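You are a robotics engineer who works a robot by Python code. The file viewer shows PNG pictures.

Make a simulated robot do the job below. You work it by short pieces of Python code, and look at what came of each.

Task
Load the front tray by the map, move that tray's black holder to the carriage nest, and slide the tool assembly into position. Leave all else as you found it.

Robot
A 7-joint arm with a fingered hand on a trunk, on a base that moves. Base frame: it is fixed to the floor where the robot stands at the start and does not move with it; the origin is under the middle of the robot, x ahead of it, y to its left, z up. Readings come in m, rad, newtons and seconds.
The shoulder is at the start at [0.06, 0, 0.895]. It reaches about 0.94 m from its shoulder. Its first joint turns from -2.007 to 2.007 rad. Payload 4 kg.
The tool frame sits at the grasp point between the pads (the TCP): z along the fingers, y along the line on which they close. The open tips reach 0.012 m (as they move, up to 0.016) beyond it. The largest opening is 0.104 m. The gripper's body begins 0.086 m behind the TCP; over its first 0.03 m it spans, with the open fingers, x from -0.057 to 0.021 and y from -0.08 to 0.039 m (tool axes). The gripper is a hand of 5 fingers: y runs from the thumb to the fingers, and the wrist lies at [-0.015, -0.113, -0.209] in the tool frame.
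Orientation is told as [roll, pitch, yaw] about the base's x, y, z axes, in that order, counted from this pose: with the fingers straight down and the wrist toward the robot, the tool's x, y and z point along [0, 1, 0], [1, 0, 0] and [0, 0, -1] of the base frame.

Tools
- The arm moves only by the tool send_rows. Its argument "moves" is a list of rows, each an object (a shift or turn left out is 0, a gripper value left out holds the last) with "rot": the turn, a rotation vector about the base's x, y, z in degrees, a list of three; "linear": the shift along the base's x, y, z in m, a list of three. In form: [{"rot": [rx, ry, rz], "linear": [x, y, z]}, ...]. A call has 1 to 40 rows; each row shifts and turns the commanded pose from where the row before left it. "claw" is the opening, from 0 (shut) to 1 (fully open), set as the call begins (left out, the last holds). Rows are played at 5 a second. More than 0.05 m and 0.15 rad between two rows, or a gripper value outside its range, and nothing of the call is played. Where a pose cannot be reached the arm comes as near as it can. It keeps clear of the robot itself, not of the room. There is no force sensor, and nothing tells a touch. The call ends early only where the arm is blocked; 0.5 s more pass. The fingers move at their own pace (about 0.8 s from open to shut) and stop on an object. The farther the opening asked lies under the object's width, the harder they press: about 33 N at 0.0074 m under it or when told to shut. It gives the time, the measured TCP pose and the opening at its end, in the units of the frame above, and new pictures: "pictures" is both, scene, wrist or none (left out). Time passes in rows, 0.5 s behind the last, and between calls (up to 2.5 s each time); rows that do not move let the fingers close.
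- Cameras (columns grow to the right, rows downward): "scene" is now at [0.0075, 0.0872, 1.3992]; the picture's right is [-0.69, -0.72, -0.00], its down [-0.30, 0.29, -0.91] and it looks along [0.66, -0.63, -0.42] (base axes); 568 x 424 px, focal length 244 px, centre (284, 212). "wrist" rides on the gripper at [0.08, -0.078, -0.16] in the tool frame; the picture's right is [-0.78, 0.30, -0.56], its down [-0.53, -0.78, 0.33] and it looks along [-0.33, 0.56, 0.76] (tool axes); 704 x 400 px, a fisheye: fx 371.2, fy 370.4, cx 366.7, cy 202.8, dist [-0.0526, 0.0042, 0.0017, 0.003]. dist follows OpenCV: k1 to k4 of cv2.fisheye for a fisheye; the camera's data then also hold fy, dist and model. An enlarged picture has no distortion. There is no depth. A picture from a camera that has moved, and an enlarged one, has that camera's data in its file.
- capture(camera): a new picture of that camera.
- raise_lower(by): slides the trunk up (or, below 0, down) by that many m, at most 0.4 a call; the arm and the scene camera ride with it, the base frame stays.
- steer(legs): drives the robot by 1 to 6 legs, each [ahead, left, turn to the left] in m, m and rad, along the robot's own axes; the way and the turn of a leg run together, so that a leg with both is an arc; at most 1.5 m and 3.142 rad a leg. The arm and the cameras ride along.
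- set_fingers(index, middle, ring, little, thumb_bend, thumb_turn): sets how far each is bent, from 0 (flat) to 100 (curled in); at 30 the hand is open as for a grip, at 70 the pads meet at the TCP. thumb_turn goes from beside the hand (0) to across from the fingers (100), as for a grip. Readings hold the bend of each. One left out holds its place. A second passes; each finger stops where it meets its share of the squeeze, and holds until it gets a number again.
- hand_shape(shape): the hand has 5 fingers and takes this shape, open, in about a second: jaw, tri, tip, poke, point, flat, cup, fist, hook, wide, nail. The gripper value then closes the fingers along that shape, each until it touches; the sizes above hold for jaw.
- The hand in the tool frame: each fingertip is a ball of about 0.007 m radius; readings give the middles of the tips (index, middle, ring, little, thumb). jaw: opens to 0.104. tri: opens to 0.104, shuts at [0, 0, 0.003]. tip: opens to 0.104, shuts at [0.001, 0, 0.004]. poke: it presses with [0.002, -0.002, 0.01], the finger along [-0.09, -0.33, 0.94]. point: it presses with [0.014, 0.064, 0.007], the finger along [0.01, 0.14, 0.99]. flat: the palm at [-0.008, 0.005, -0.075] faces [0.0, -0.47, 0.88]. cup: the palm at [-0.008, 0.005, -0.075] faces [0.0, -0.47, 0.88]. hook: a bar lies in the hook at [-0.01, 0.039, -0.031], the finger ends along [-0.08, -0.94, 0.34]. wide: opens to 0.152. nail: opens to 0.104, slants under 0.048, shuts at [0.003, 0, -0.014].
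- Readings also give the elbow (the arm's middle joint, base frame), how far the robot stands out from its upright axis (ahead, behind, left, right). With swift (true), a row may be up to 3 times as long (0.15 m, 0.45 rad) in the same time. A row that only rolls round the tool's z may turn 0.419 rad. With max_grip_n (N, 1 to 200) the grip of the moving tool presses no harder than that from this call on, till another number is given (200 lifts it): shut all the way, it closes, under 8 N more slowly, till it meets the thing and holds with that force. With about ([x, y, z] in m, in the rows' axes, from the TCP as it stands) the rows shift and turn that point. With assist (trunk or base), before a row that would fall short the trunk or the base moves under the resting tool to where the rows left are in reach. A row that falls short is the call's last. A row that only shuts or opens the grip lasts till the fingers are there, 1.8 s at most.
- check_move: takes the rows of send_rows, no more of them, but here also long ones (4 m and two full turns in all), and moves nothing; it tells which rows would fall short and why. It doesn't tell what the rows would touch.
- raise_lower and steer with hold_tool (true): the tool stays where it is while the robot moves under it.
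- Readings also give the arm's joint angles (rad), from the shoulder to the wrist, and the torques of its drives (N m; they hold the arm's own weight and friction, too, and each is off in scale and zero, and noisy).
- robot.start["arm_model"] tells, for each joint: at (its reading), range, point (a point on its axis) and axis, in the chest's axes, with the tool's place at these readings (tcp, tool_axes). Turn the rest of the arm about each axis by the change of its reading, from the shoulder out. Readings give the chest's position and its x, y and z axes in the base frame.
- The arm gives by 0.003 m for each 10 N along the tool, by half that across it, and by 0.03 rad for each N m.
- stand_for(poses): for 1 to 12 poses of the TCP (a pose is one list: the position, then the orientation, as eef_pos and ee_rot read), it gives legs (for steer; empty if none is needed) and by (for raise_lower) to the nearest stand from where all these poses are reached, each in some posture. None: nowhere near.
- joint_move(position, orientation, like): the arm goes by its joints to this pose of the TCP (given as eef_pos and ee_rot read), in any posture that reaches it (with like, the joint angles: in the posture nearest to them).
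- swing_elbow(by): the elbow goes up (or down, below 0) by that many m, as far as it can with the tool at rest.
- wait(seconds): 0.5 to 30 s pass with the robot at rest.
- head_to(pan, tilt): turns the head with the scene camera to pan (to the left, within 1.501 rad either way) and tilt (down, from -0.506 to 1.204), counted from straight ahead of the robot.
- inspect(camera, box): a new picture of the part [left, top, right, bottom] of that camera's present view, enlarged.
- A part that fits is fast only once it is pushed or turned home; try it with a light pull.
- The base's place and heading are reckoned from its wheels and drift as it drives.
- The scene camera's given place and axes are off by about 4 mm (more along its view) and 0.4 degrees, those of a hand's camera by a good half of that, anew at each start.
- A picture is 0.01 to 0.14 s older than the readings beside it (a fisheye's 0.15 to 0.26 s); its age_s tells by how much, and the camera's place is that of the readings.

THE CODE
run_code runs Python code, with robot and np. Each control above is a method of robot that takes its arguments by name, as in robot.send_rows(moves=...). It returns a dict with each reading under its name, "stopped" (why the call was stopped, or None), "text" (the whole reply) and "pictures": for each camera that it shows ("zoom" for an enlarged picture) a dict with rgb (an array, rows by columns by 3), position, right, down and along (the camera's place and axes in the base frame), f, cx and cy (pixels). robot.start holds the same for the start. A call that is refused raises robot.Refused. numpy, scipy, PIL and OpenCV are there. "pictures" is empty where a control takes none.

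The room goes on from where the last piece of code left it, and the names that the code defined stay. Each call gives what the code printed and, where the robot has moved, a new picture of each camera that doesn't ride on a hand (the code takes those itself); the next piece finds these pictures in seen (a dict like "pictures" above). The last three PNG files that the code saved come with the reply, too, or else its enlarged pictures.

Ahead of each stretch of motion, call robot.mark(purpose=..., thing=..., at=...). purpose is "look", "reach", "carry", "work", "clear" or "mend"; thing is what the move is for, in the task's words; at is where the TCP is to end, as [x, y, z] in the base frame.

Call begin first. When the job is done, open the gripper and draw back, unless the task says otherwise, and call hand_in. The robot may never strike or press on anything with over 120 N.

Request:
begin()

```text
The code runs in /workdir/runs/start0.
time_s: 0.0
eef_pos: [0.2039, -0.4128, 1.1206]
ee_rot: [0.0, -0.001, 0.0]
finger_gap: 0.1037
shape: jaw
bend: [30.0, 30.0, 30.0, 30.0, 30.0, 97.0]
fingertips: [[0.0065, 0.0576, 0.0033], [-0.011, 0.0598, 0.0041], [-0.0274, 0.0591, -0.0001], [-0.0432, 0.0569, -0.019], [-0.0007, -0.0588, 0.0021]]
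joint angles: [1.246, 0.284, -0.372, 1.012, 0.773, 1.803, -1.395]
joint torques: [-0.07, -15.15, -0.64, -9.43, 0.97, -0.13, 0.03]
elbow: [0.0884, -0.0917, 1.2299]
trunk travel left (down, up): [-0.475, 0.515]
robot x, y, heading: [-0.0017, -0.0029, -0.002]
stands out: [0.28, 0.276, 0.276, 0.476]
chest position: [0.0005, -0.0006, 0.8948]
chest axes: [[1.0, 0.0, -0.0002], [0.0, 1.0, 0.0006], [0.0002, -0.0006, 1.0]]
head pan, tilt: [-0.766, 0.428]
at 0 s; pictures: scene
```

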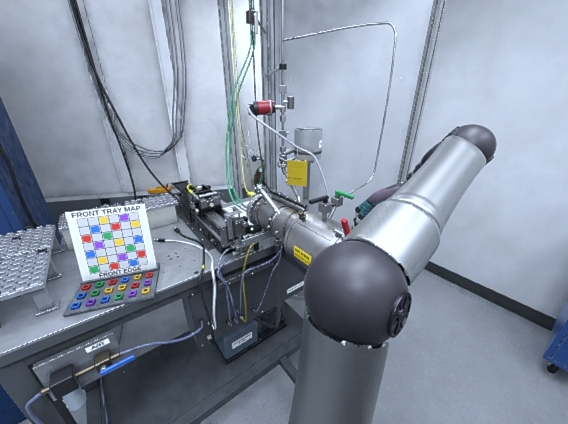

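```python
from PIL import Image
import json
print(robot.start.keys())
print({k:v for k,v in robot.start.items() if k not in ('pictures','text')})
def save(p,name,scale=1):
    im=Image.fromarray(p['rgb'].astype('uint8'))
    if scale!=1: im=im.resize((int(im.width*scale),int(im.height*scale)),Image.LANCZOS)
    im.save(name)
r=robot.inspect(camera='scene',box=[40,190,180,320]); z1=r['pictures']['zoom']; save(z1,'z1.png')
print({k:v for k,v in z1.items() if k!='rgb'}, z1['rgb'].shape)
r=robot.inspect(camera='scene',box=[140,150,320,290]); z2=r['pictures']['zoom']; save(z2,'z2.png')
r=robot.capture(camera='wrist'); w=r['pictures']['wrist']; save(w,'w.png')
print({k:v for k,v in w.items() if k!='rgb'})
```

```text
dict_keys(['stopped', 'text', 'time_s', 'eef_pos', 'ee_rot', 'finger_gap', 'shape', 'bend', 'fingertips', 'joint angles', 'joint torques', 'elbow', 'trunk travel left (down, up)', 'robot x, y, heading', 'stands out', 'chest position', 'chest axes', 'head pan, tilt', 'pictures', 'arm_model'])
{'stopped': None, 'time_s': 0.0, 'eef_pos': [0.2039, -0.4128, 1.1206], 'ee_rot': [0.0, -0.001, 0.0], 'finger_gap': 0.1037, 'shape': 'jaw', 'bend': [30.0, 30.0, 30.0, 30.0, 30.0, 97.0], 'fingertips': [[0.0065, 0.0576, 0.0033], [-0.011, 0.0598, 0.0041], [-0.0274, 0.0591, -0.0001], [-0.0432, 0.0569, -0.019], [-0.0007, -0.0588, 0.0021]], 'joint angles': [1.246, 0.284, -0.372, 1.012, 0.773, 1.803, -1.395], 'joint torques': [-0.07, -15.15, -0.64, -9.43, 0.97, -0.13, 0.03], 'elbow': [0.0884, -0.0917, 1.2299], 'trunk travel left (down, up)': [-0.475, 0.515], 'robot x, y, heading': [-0.0017, -0.0029, -0.002], 'stands out': [0.28, 0.276, 0.276, 0.476], 'chest position': [0.0005, -0.0006, 0.8948], 'chest axes': [[1.0, 0.0, -0.0002], [0.0, 1.0, 0.0006], [0.0002, -0.0006, 1.0]], 'head pan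, tilt': [-0.766, 0.428], 'arm_model': {'at': [1.24617, 0.28379, -0.37158, 1.01299, 0.77283, 1.8031, -1.39504], 'range': [[-1.95477, 1.95477], [-0.31416, 2.70526], [-2.56563, 2.56563], [0.03491, 2.6529], [-2.86234, 2.86234], [-2.00713, 2.00713], [-3.00197, 3.00197]], 'point': [[0.0598, 0.0005, -0.0999], [0.0598, 0.0005, 0.0001], [0.0692, -0.0273, 0.1009], [0.091, -0.0921, 0.3362], [0.0907, -0.1994, 0.3684], [0.0901, -0.4274, 0.4367], [0.1322, -0.4274, 0.3808]], 'axis': [[0.0002, -0.0006, -1.0], [0.9477, 0.319, 0.0], [0.0891, -0.2648, 0.9602], [0.9943, -0.0332, -0.1014], [-0.0026, -0.9578, 0.2873], [0.7863, 0.1755, 0.5923], [0.6018, -0.0008, -0.7986]], 'slides': [False, False, False, False, False, False, False], 'tcp': [0.2035, -0.4126, 0.2275], 'tool_axes': [[-0.0001, 1.0, -0.0011], [1.0, 0.0001, 0.0], [0.0, -0.0011, -1.0]]}}
{'position': array([0.0075, 0.0872, 1.3992]), 'right': array([-6.937e-01, -7.202e-01, -3.000e-04]), 'down': array([-0.2989,  0.2883, -0.9097]), 'along': array([ 0.6553, -0.631 , -0.4153]), 'f': 796.0, 'cx': 851.5, 'cy': 71.8, 'age_s': 0.036} (424, 568, 3)
{'position': array([ 0.1255, -0.3341,  1.2816]), 'right': array([ 0.2948, -0.7761,  0.5574]), 'down': array([-0.7769, -0.5343, -0.333 ]), 'along': array([ 0.5563, -0.3349, -0.7605]), 'f': 371.2, 'cx': 366.7, 'cy': 202.8, 'fy': 370.4, 'dist': array([-0.0526,  0.0042,  0.0017,  0.003 ]), 'model': 'fisheye', 'age_s': 0.239}
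at 0 s; pictures: z1.png, z2.png, w.png
```

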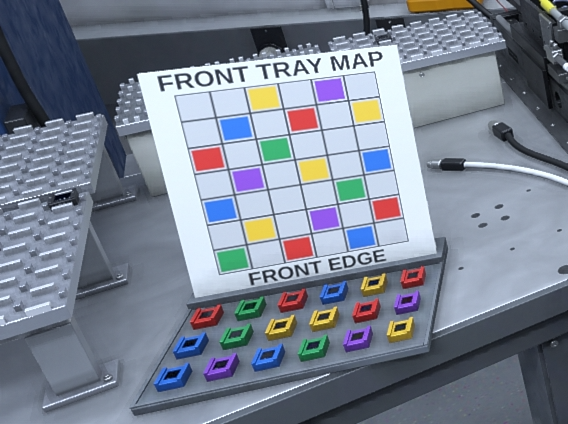

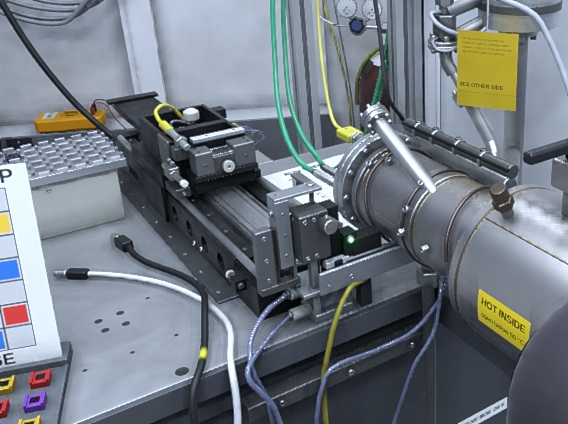

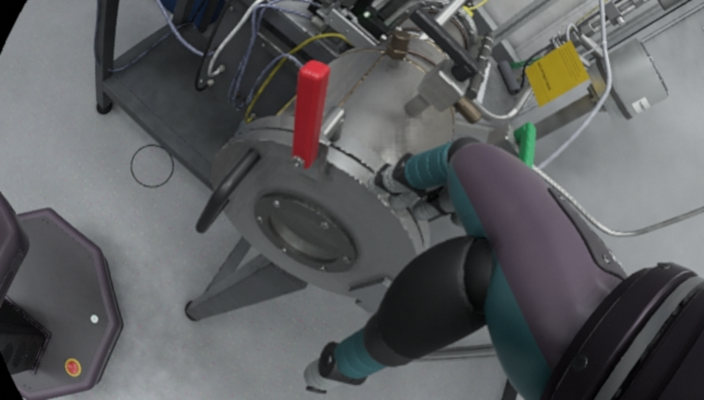

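```python
robot.mark(purpose='look',thing='front tray and bench',at=[0.2039,-0.4128,1.1206])
r=robot.head_to(pan=0.05,tilt=0.6)
s0=r['pictures']['scene']; save(s0,'s0.png',2)
print(r['text'])
print({k:v for k,v in s0.items() if k!='rgb'})
```

```text
time_s: 1.5
eef_pos: [0.2044, -0.4127, 1.1207]
ee_rot: [0.0, -0.001, 0.0]
finger_gap: 0.1037
shape: jaw
bend: [30.0, 30.0, 30.0, 30.0, 30.0, 97.0]
fingertips: [[0.0065, 0.0576, 0.0033], [-0.011, 0.0598, 0.0041], [-0.0274, 0.0591, -0.0001], [-0.0432, 0.0569, -0.019], [-0.0007, -0.0588, 0.0021]]
joint angles: [1.246, 0.284, -0.372, 1.012, 0.773, 1.803, -1.395]
joint torques: [0.18, -14.78, -0.36, -8.49, 1.02, -0.06, 0.01]
elbow: [0.0884, -0.0917, 1.2299]
trunk travel left (down, up): [-0.475, 0.515]
robot x, y, heading: [-0.0017, -0.0029, -0.002]
stands out: [0.281, 0.276, 0.276, 0.476]
chest position: [0.0005, -0.0006, 0.8948]
chest axes: [[1.0, 0.0, -0.0002], [0.0, 1.0, 0.0006], [0.0002, -0.0006, 1.0]]
head pan, tilt: [0.049, 0.6]
{'position': array([0.0296, 0.1564, 1.3835]), 'right': array([ 4.910e-02, -9.988e-01, -6.000e-04]), 'down': array([-0.5639, -0.0273, -0.8254]), 'along': array([ 0.8243,  0.0409, -0.5646]), 'f': 244.1, 'cx': 284.0, 'cy': 212.0, 'age_s': 0.037}
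at 2 s; pictures: scene, s0.png
```

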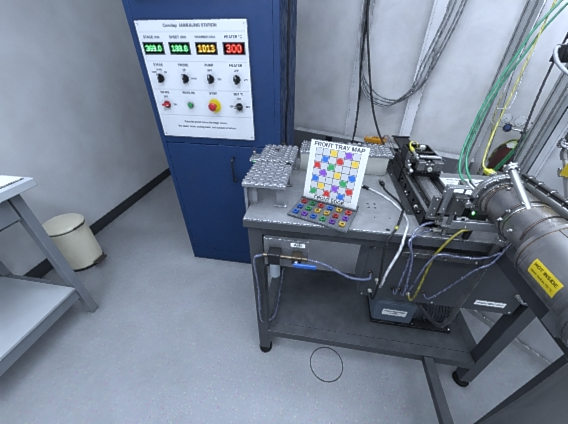

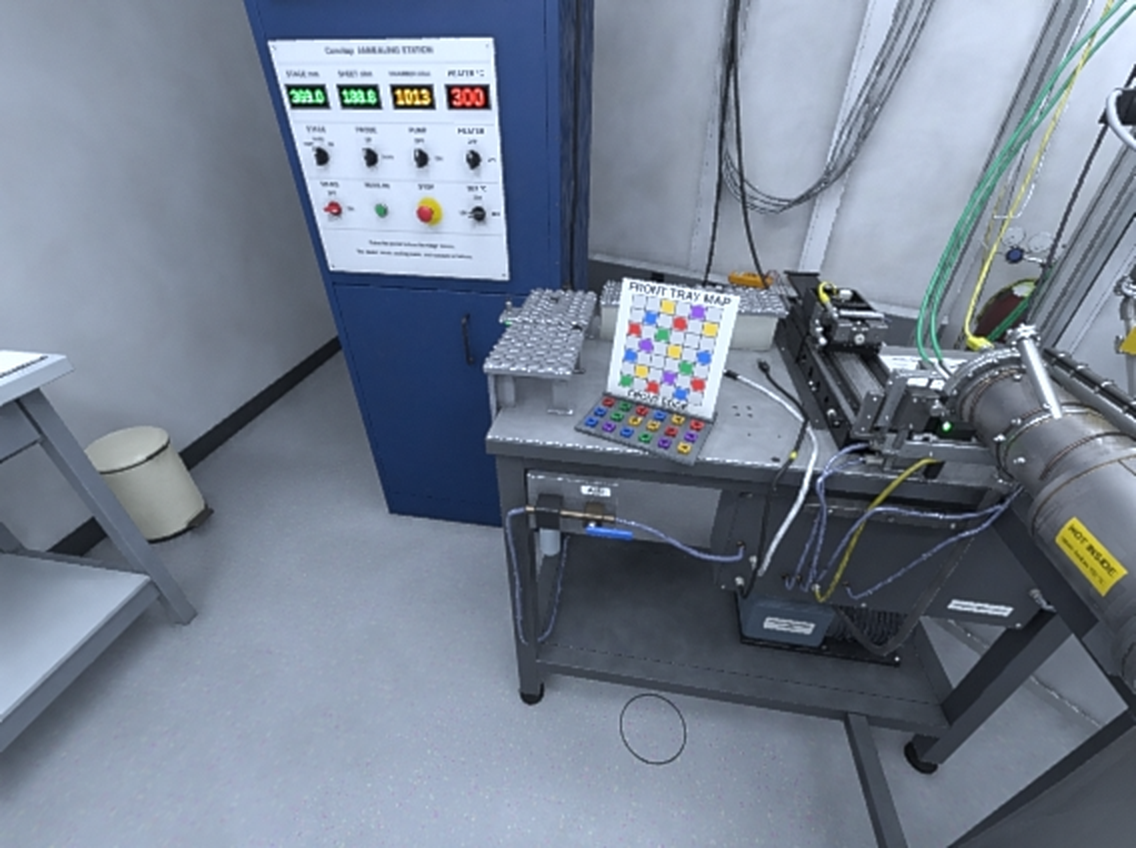

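```python
def zoom(box,name,cam='scene',scale=2):
    r=robot.inspect(camera=cam,box=box); p=r['pictures']['zoom']; save(p,name,scale); return p
zp=zoom([120,10,270,145],'z1.png')
zt=zoom([232,135,322,205],'z2.png')
zc=zoom([375,125,495,235],'z3.png')
```

```text
at 2 s; pictures: z1.png, z2.png, z3.png
```

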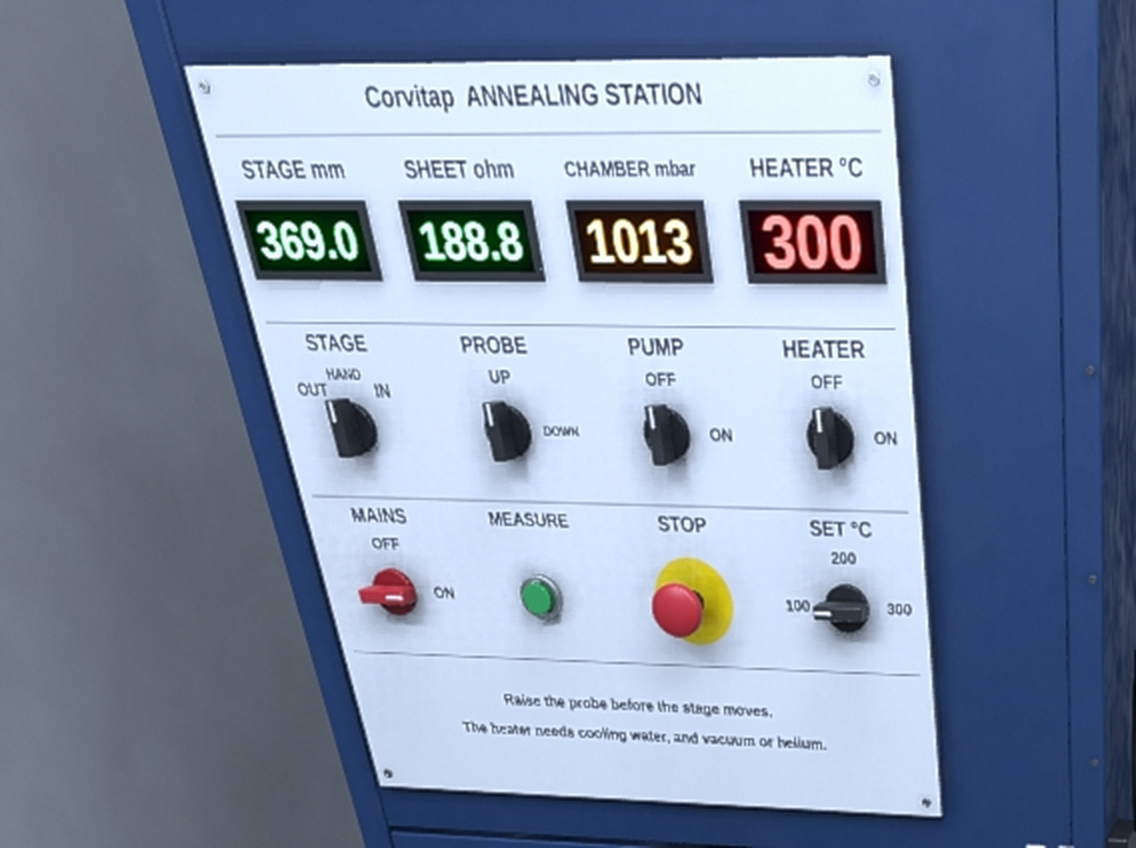

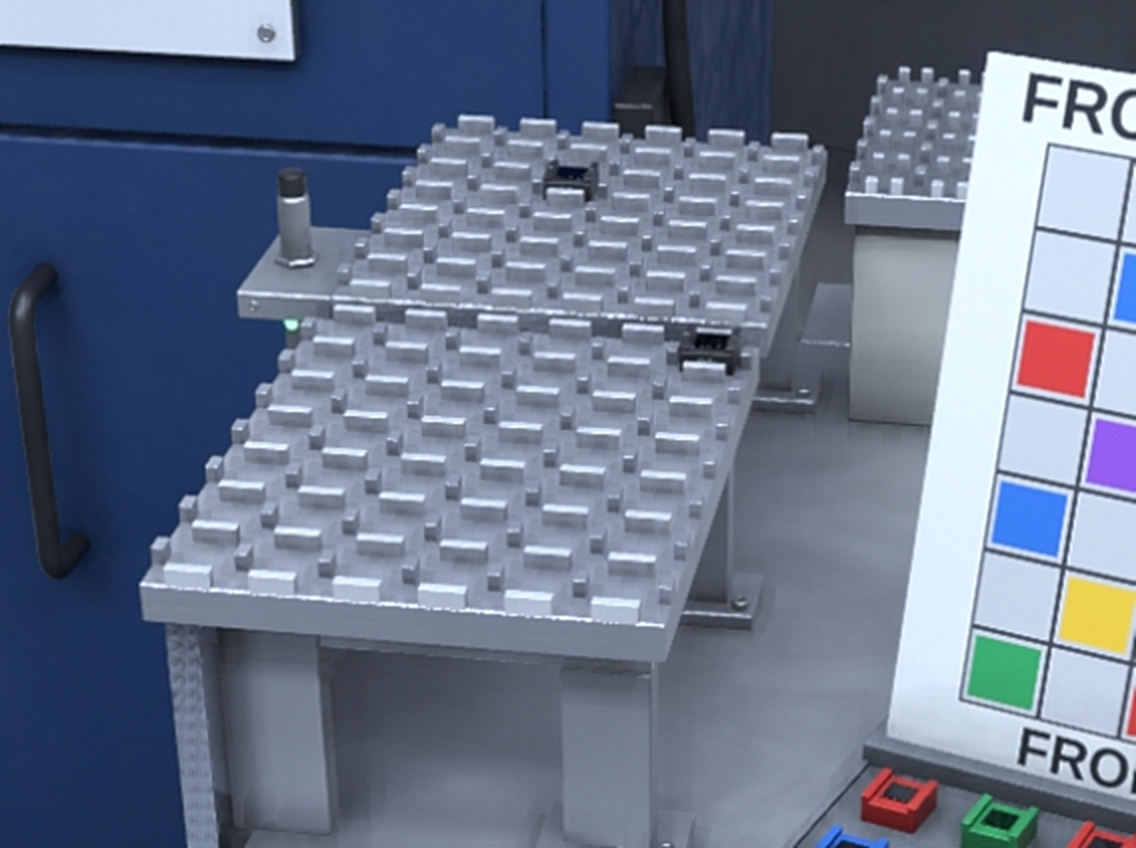

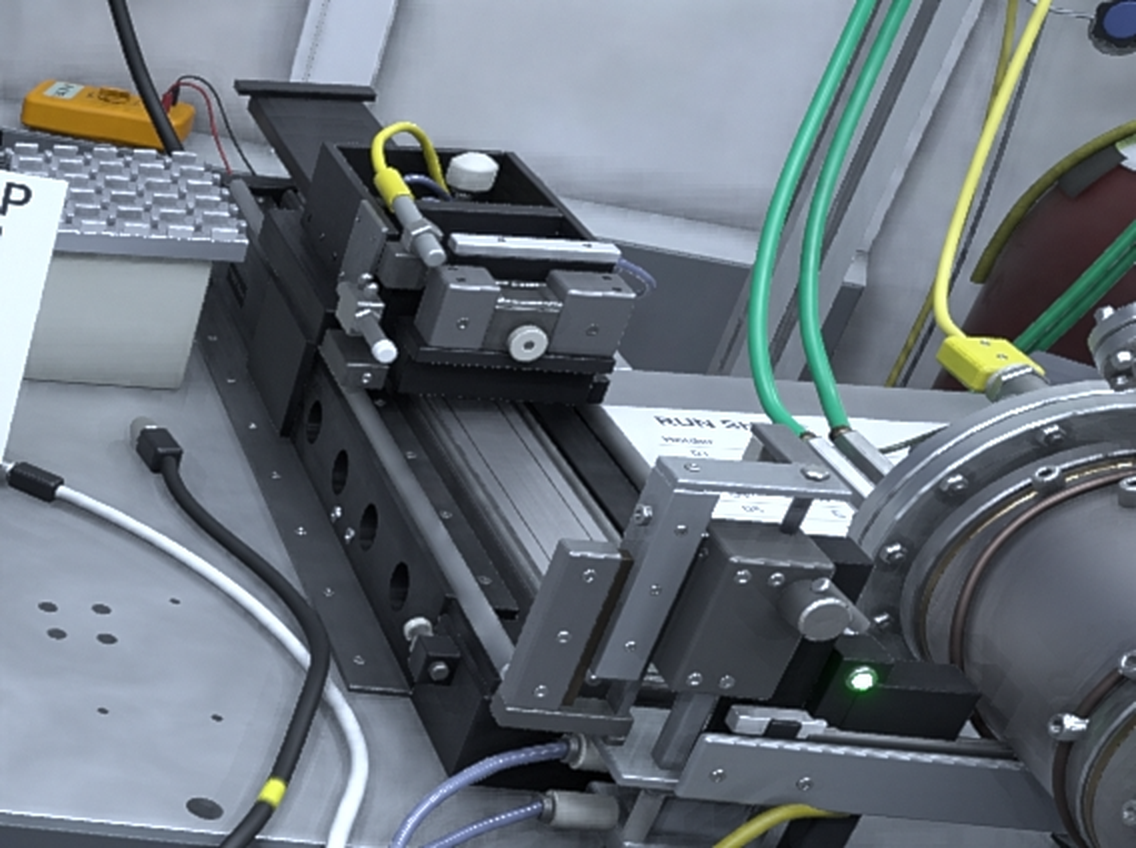

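```python
import cv2
def ray(p,u,v):
    if p.get('model')=='fisheye':
        K=np.array([[p['f'],0,p['cx']],[0,p['fy'],p['cy']],[0,0,1.]])
        x,y=cv2.fisheye.undistortPoints(np.array([[[u,v]]],float),K,np.array(p['dist'],float))[0,0]
    else:
        x=(u-p['cx'])/p['f']; y=(v-p['cy'])/p['f']
    d=np.array(p['along'])+x*np.array(p['right'])+y*np.array(p['down'])
    return np.array(p['position']),d/np.linalg.norm(d)
def onz(p,u,v,z):
    o,d=ray(p,u,v); return o+d*(z-o[2])/d[2]
def tri(*obs):
    A=np.zeros((3,3));b=np.zeros(3);rs=[]
    for p,u,v in obs:
        o,d=ray(p,u,v);M=np.eye(3)-np.outer(d,d);A+=M;b+=M@o;rs.append((o,M))
    X=np.linalg.solve(A,b)
    return X,[round(float(np.linalg.norm(M@(X-o))),4) for o,M in rs]
def proj(p,X):
    d=np.array(X,float)-np.array(p['position'])
    c=np.stack([d@np.array(p['right']),d@np.array(p['down']),d@np.array(p['along'])],-1)
    if p.get('model')=='fisheye':
        r=np.hypot(c[...,0],c[...,1]);th=np.arctan2(r,c[...,2]);k=p['dist']
        td=th*(1+k[0]*th**2+k[1]*th**4+k[2]*th**6+k[3]*th**8)
        return np.stack([p['cx']+p['f']*td*c[...,0]/r,p['cy']+p['fy']*td*c[...,1]/r],-1)
    return np.stack([p['cx']+p['f']*c[...,0]/c[...,2],p['cy']+p['f']*c[...,1]/c[...,2]],-1)
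np.set_printoptions(precision=4,suppress=True,linewidth=160)
print('leg foot',onz(s0,265,349,0),onz(s0,460,384,0))
print('cabinet',onz(s0,194,257,0),onz(s0,250,262,0))
print('black holder',tri((z1,62,196),(zt,711/2,343/2)))
print('red holder',tri((z1,207,315),(zt,900/2,793/2)))
print('map corner',tri((z1,137,73),(zt,988/2,52/2)))
print('knob',tri((z2,228,166),(zc,527/2,343/2)))
print('led',tri((z2,351,240),(zc,861/2,678/2)))
print('whiteknob',tri((z2,191,113),(zc,473/2,165/2)))
zm=zoom([280,135,375,235],'z1.png')
zr=zoom([480,150,568,330],'z2.png')
```

```text
leg foot [0.708  0.2955 0.    ] [ 0.5875 -0.6864  0.    ]
cabinet [1.3855 0.9367 0.    ] [1.3534 0.4854 0.    ]
black holder (array([0.9809, 0.1835, 0.9794]), [0.0015, 0.0015])
red holder (array([0.8438, 0.1171, 0.8837]), [0.0006, 0.0006])
map corner (array([0.9301, 0.0986, 1.0971]), [0.0013, 0.0013])
knob (array([ 0.9329, -0.3658,  0.9849]), [0.0011, 0.0011])
led (array([ 0.642 , -0.3652,  0.9791]), [0.0002, 0.0002])
whiteknob (array([ 1.0928, -0.3936,  1.0203]), [0.0002, 0.0002])
at 2 s; pictures: z1.png, z2.png
```

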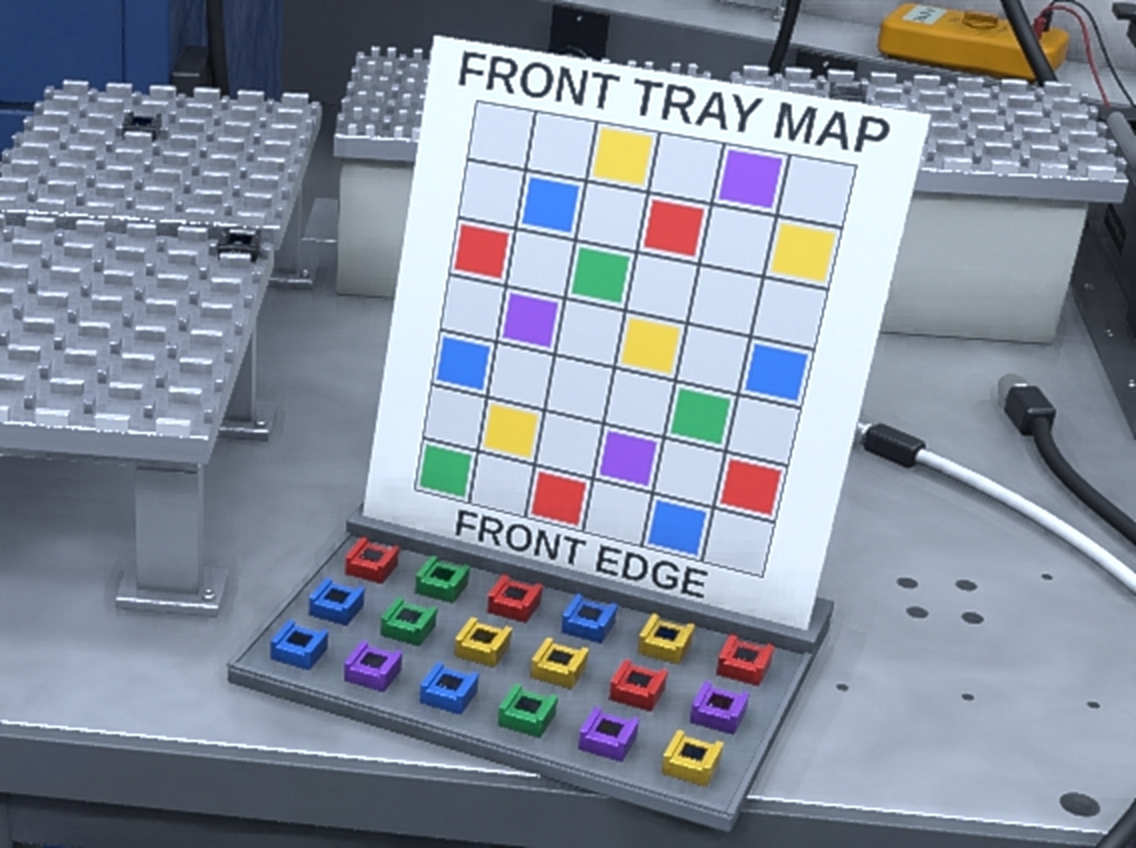

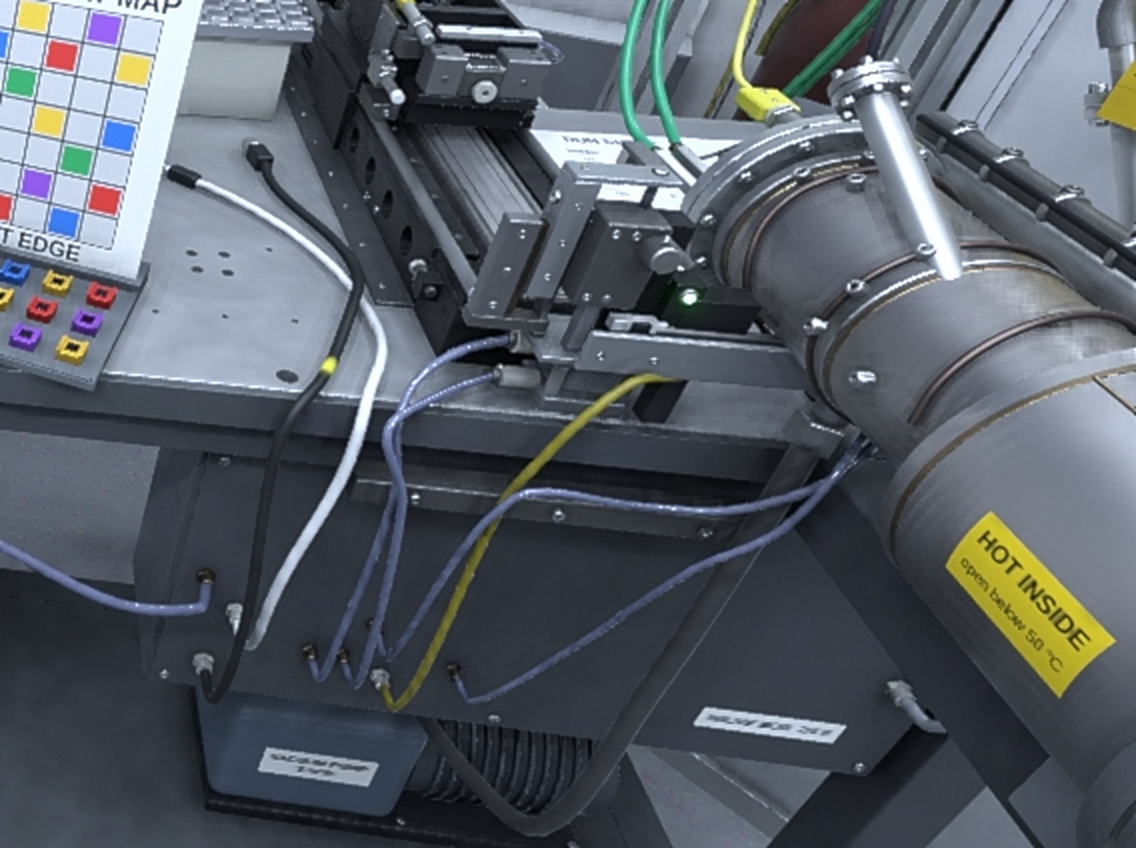

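```python
st=robot.start['pictures']['scene']
print('bench edge',onz(zm,0,722/2,0.875),onz(zm,1136/2,835/2,0.875), onz(s0,244,217,0.875))
print('mat',[onz(zm,u/2,v/2,0.88) for u,v in [(229,668),(728,818),(830,603),(350,515)]])
print('holders',[onz(zm,u/2,v/2,0.89) for u,v in [(372,553),(745,655),(299,640),(693,752)]])
print('tray',[onz(zt,u/2,v/2,0.97) for u,v in [(143,584),(667,627),(757,340),(315,312)]])
print('red lever',tri((st,344,220),(w,315,68)))
print('green',tri((st,336,193),(w,527,127)))
print('hot label',tri((z2,504,320),(zr,1030/2,605/2)))
print('floor frame',onz(w,190,315,0),onz(w,103,110,0),onz(s0,440,423,0),onz(s0,427,358,0.15))
am=robot.start['arm_model']
from scipy.spatial.transform import Rotation as Rot
def fk(q):
    R=np.eye(3);t=np.zeros(3);pts=[]
    for i in range(7):
        a=np.array(am['axis'][i]);a=a/np.linalg.norm(a);p=np.array(am['point'][i])
        pts.append(R@p+t)
        Ri=Rot.from_rotvec(a*(q[i]-am['at'][i])).as_matrix()
        t=t+R@(p-Ri@p);R=R@Ri
    return R@np.array(am['tcp'])+t,R@np.array(am['tool_axes']).T,np.array(pts)
print(fk(am['at']))
for P in ([[0.8,0.33,0.98,0,0,-0.12],[1.0,0.18,0.98,0,0,-0.12],[0.74,-0.08,0.885,0,0,-0.4],[0.84,0.12,0.885,0,0,-0.4]],
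          [[0.8,0.33,0.98,0,0,-0.12],[1.0,0.18,0.98,0,0,-0.12],[0.74,-0.08,0.885,0,0,-0.4],[0.95,-0.37,1.0,0,0,-0.12]]):
    print(robot.stand_for(poses=P)['text'])
```

```text
bench edge [0.7174 0.2733 0.875 ] [ 0.6653 -0.1735  0.875 ] [0.7334 0.3348 0.875 ]
mat [array([0.754 , 0.1796, 0.88  ]), array([ 0.6619, -0.0165,  0.88  ]), array([ 0.8178, -0.0865,  0.88  ]), array([0.8847, 0.1267, 0.88  ])]
holders [array([0.8343, 0.1177, 0.89  ]), array([ 0.7597, -0.0378,  0.89  ]), array([0.7619, 0.1501, 0.89  ]), array([ 0.6904, -0.0059,  0.89  ])]
tray [array([0.8107, 0.3479, 0.97  ]), array([0.7914, 0.19  , 0.97  ]), array([1.0025, 0.168 , 0.97  ]), array([1.0201, 0.3263, 0.97  ])]
red lever (array([ 0.2596, -0.3363,  1.1634]), [0.0003, 0.0003])
green (array([ 0.4111, -0.5254,  1.1405]), [0.0029, 0.0029])
hot label (array([ 0.3831, -0.3484,  1.0006]), [0.0021, 0.0021])
floor frame [ 0.2622 -0.4395  0.    ] [ 0.7149  0.2782 -0.    ] [ 0.4281 -0.5156  0.    ] [ 0.6306 -0.4967  0.15  ]
(array([ 0.2035, -0.4126,  0.2275]), array([[-0.0001,  1.    ,  0.    ],
       [ 1.    ,  0.0001, -0.0011],
       [-0.0011,  0.    , -1.    ]]), array([[ 0.0598,  0.0005, -0.0999],
       [ 0.0598,  0.0005,  0.0001],
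       [ 0.0692, -0.0273,  0.1009],
       [ 0.091 , -0.0921,  0.3362],
       [ 0.0907, -0.1994,  0.3684],
       [ 0.0901, -0.4274,  0.4367],
       [ 0.1322, -0.4274,  0.3808]]))
legs: [[0.375, 0.075, 0.0]]
by: 0.0
legs: [[0.3, -0.075, 0.0]]
by: 0.3
at 2 s; pictures: scene
```

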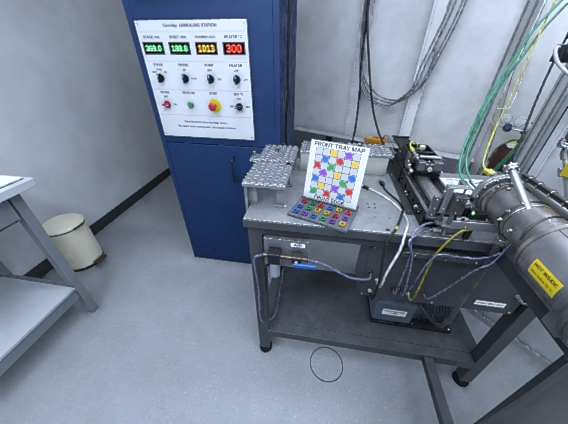

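```python
R0=np.array([[0,1,0],[1,0,0],[0,0,-1.]]).T
S={}
def upd(r):
    S.update({k:v for k,v in r.items() if k not in('pictures','text')})
    if r.get('stopped'): print('STOPPED',r['stopped'])
    return r
def Rm(rpy): return Rot.from_euler('xyz',rpy).as_matrix()@R0
def brief(): print('t',S['time_s'],'pos',S['eef_pos'],'rot',S['ee_rot'],'gap',S['finger_gap'],'q',S['joint angles'],'elbow',S['elbow'])
def mkrows(p0,r0,way,vmax=0.045,wmax=0.13):
    rows=[];p=np.array(p0,float);R=Rm(r0)
    for P,rp in way:
        P=np.array(P,float);R1=R if rp is None else Rm(rp)
        rv=Rot.from_matrix(R1@R.T).as_rotvec()
        n=int(max(1,np.ceil(np.linalg.norm(P-p)/vmax),np.ceil(np.linalg.norm(rv)/wmax)))
        rows+=[{'linear':((P-p)/n).tolist(),'rot':np.degrees(rv/n).tolist()}]*n
        p=P;R=R1
    return rows
robot.mark(purpose='reach',thing='coloured holders on the bench',at=[0.58,-0.12,1.25])
upd(robot.raise_lower(by=0.15)); brief()
rows=mkrows(S['eef_pos'],S['ee_rot'],[([0.27,-0.30,1.28],[0,0,0]),([0.34,-0.18,1.26],[0,0,0])])
print(robot.check_move(moves=rows)['text'])
```

```text
t 3.7 pos [0.2028, -0.4134, 1.2707] rot [0.002, -0.001, 0.0] gap 0.1037 q [1.246, 0.284, -0.372, 1.011, 0.773, 1.806, -1.395] elbow [0.0901, -0.0896, 1.3823]
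every row is in reach
fingertips at the last pose, as now bent (base frame): [[0.399, -0.174, 1.258], [0.4, -0.191, 1.257], [0.4, -0.208, 1.261], [0.398, -0.223, 1.28], [0.282, -0.18, 1.259]]
at 4 s; pictures: scene
```

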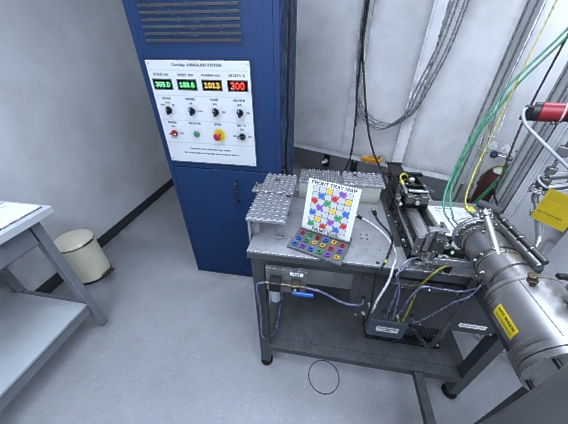

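```python
s1=seen['scene']
zt1=zoom([240,165,310,230],'a1.png'); zm1=zoom([280,215,360,275],'a2.png'); zc1=zoom([385,160,480,280],'a3.png')
upd(robot.send_rows(moves=rows)); brief()
r=upd(robot.steer(legs=[[0.26,0.05,0.0]])); print(r['text'])
```

```text
t 5.7 pos [0.3396, -0.1801, 1.2629] rot [-0.001, 0.001, 0.0] gap 0.1035 q [0.834, -0.236, -0.024, 1.552, 0.473, 1.391, -0.84] elbow [0.0067, 0.0599, 1.3836]
time_s: 7.9
eef_pos: [0.5991, -0.1307, 1.2637]
ee_rot: [0.0, 0.001, -0.002]
finger_gap: 0.1035
shape: jaw
bend: [30.0, 30.0, 30.0, 30.0, 30.0, 97.0]
fingertips: [[0.0065, 0.0576, 0.0033], [-0.011, 0.0598, 0.0041], [-0.0274, 0.0591, -0.0001], [-0.0432, 0.0569, -0.019], [-0.0007, -0.0588, 0.0021]]
joint angles: [0.834, -0.236, -0.024, 1.553, 0.475, 1.391, -0.841]
joint torques: [-0.05, -3.85, -0.08, -9.89, 0.66, -0.41, -0.02]
elbow: [0.2631, 0.1092, 1.3845]
trunk travel left (down, up): [-0.623, 0.367]
robot x, y, heading: [0.2585, 0.0491, 0.001]
stands out: [0.416, 0.276, 0.276, 0.276]
chest position: [0.2601, 0.0481, 1.0428]
chest axes: [[1.0, -0.0015, -0.0004], [0.0015, 1.0, -0.0004], [0.0004, 0.0004, 1.0]]
head pan, tilt: [0.049, 0.6]
at 8 s; pictures: scene, a1.png, a2.png, a3.png
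```

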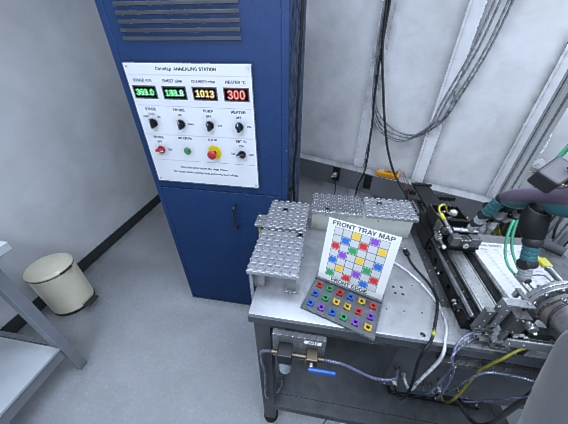

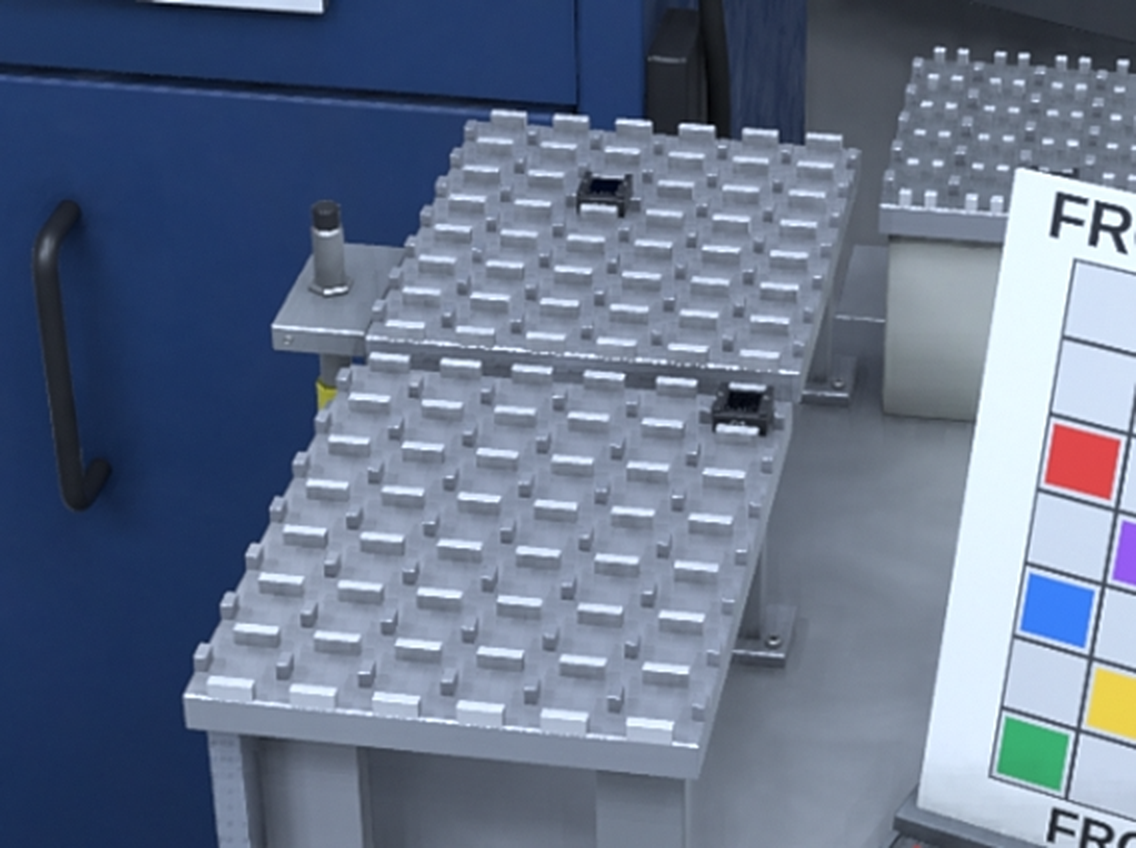

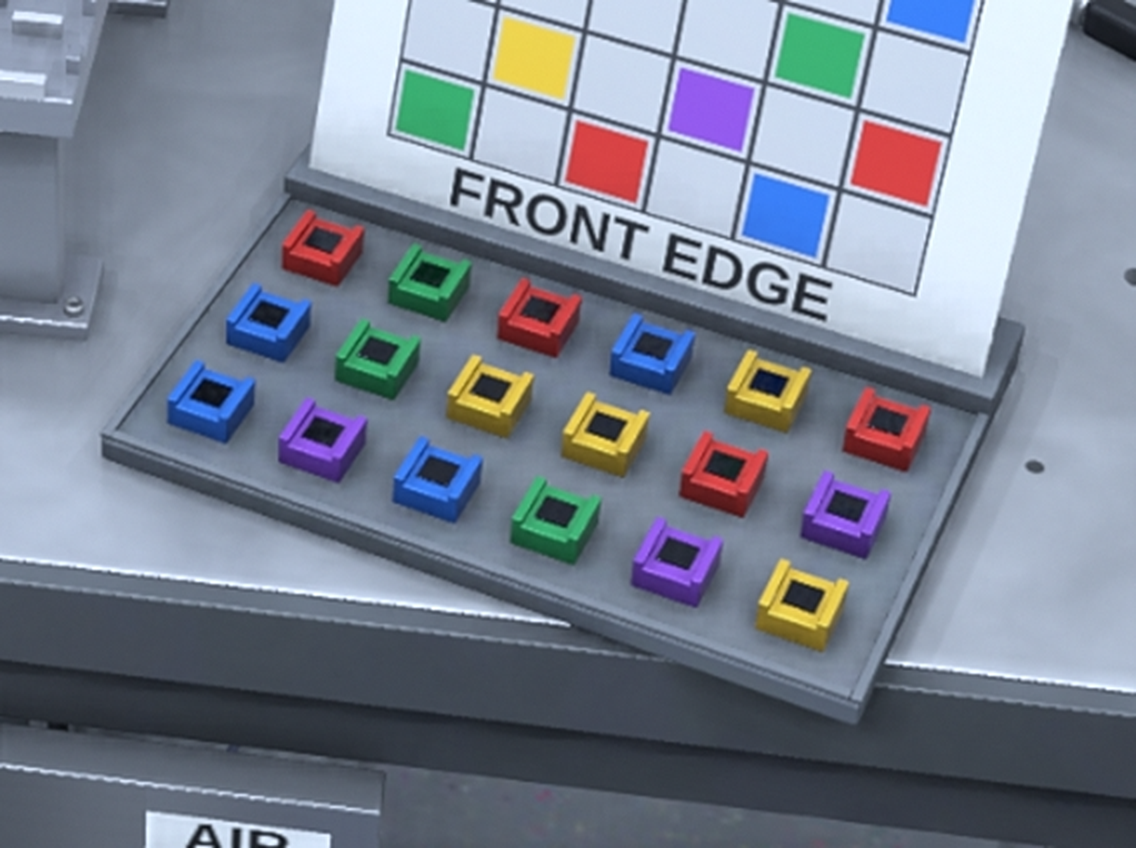

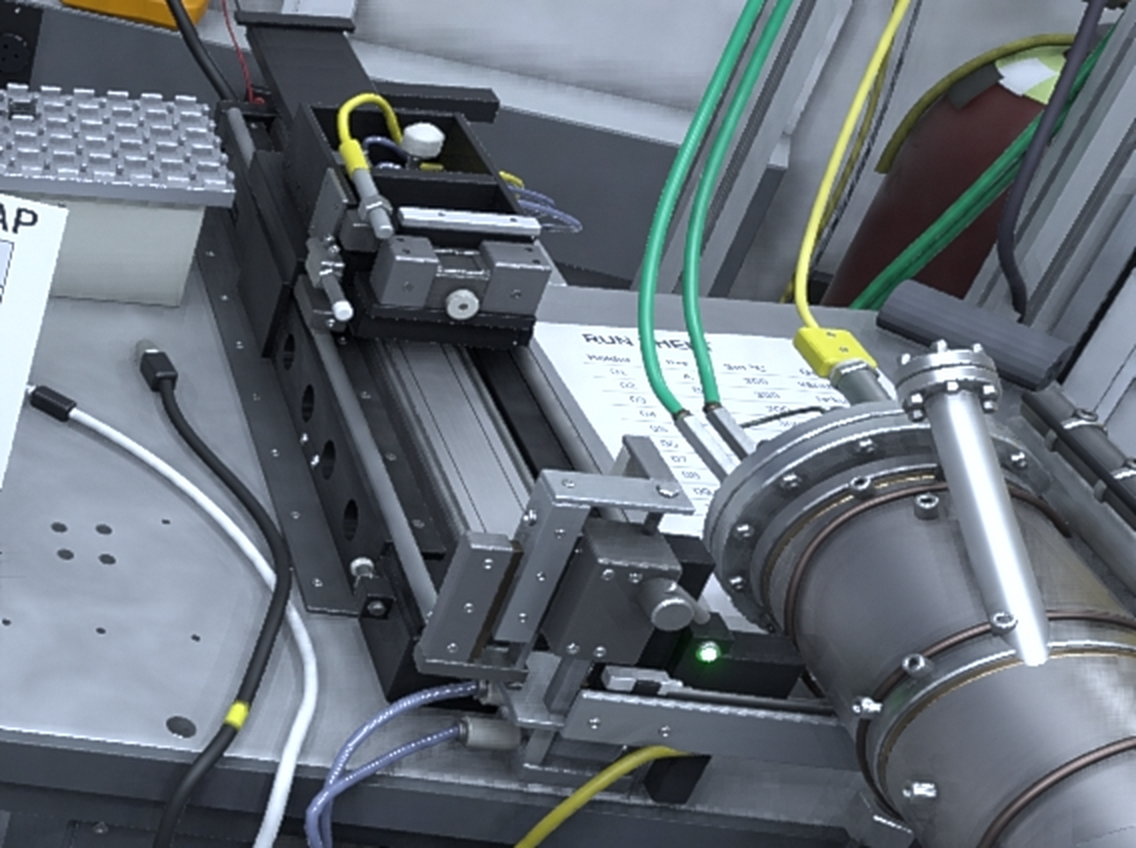

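```python
s2=seen['scene']
zt2=zoom([240,220,315,285],'a1.png'); zm2=zoom([298,275,388,345],'a2.png'); zc2=zoom([420,195,495,260],'a3.png')
```

```text
at 8 s; pictures: a1.png, a2.png, a3.png
```

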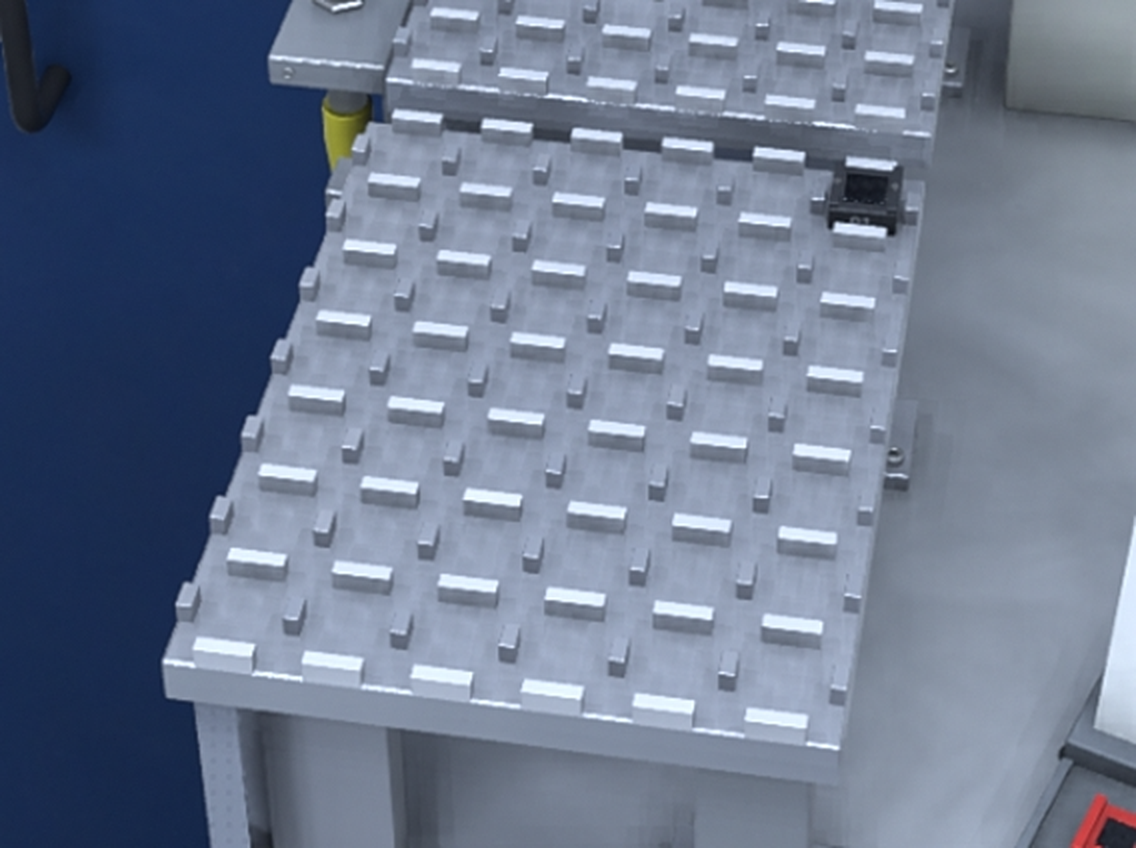

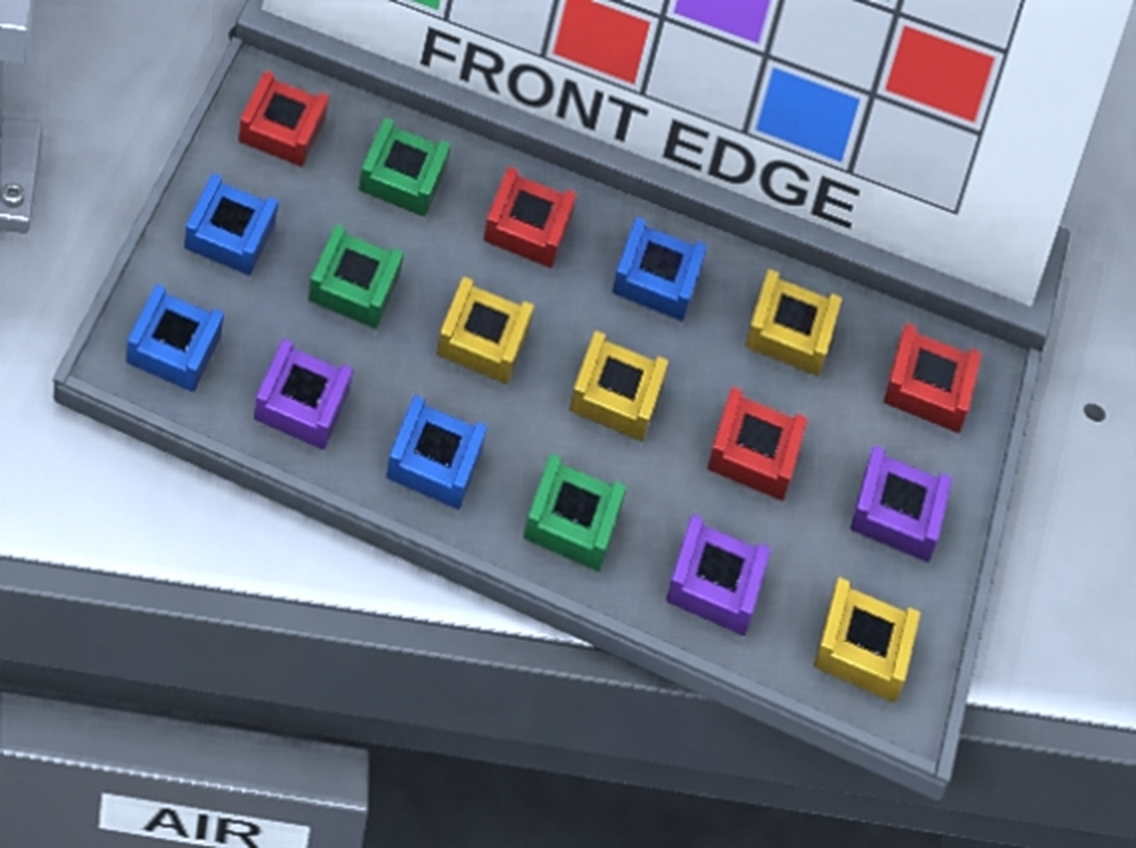

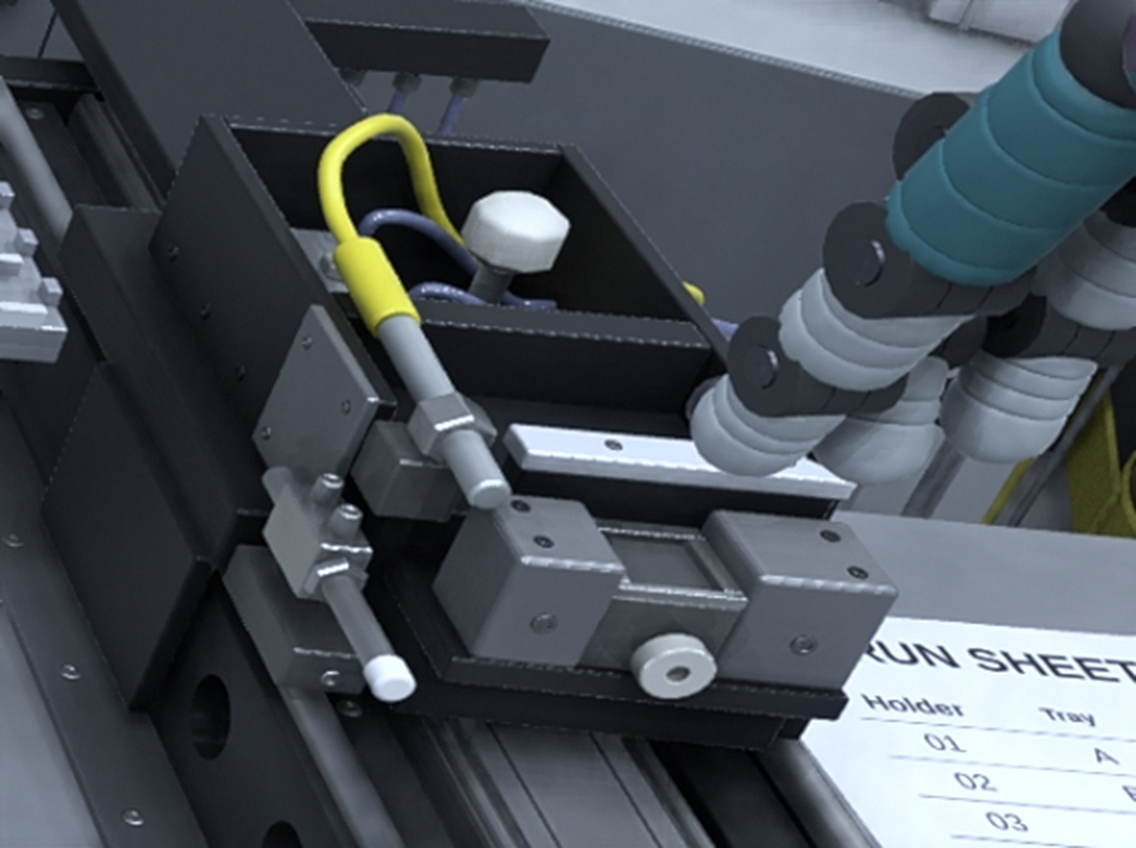

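```python
w2=robot.capture(camera='wrist')['pictures']['wrist']; save(w2,'a1.png',1.6)
zb2=zoom([280,222,312,246],'a2.png'); zn2=zoom([450,270,560,360],'a3.png')
```

```text
at 8 s; pictures: a1.png, a2.png, a3.png
```

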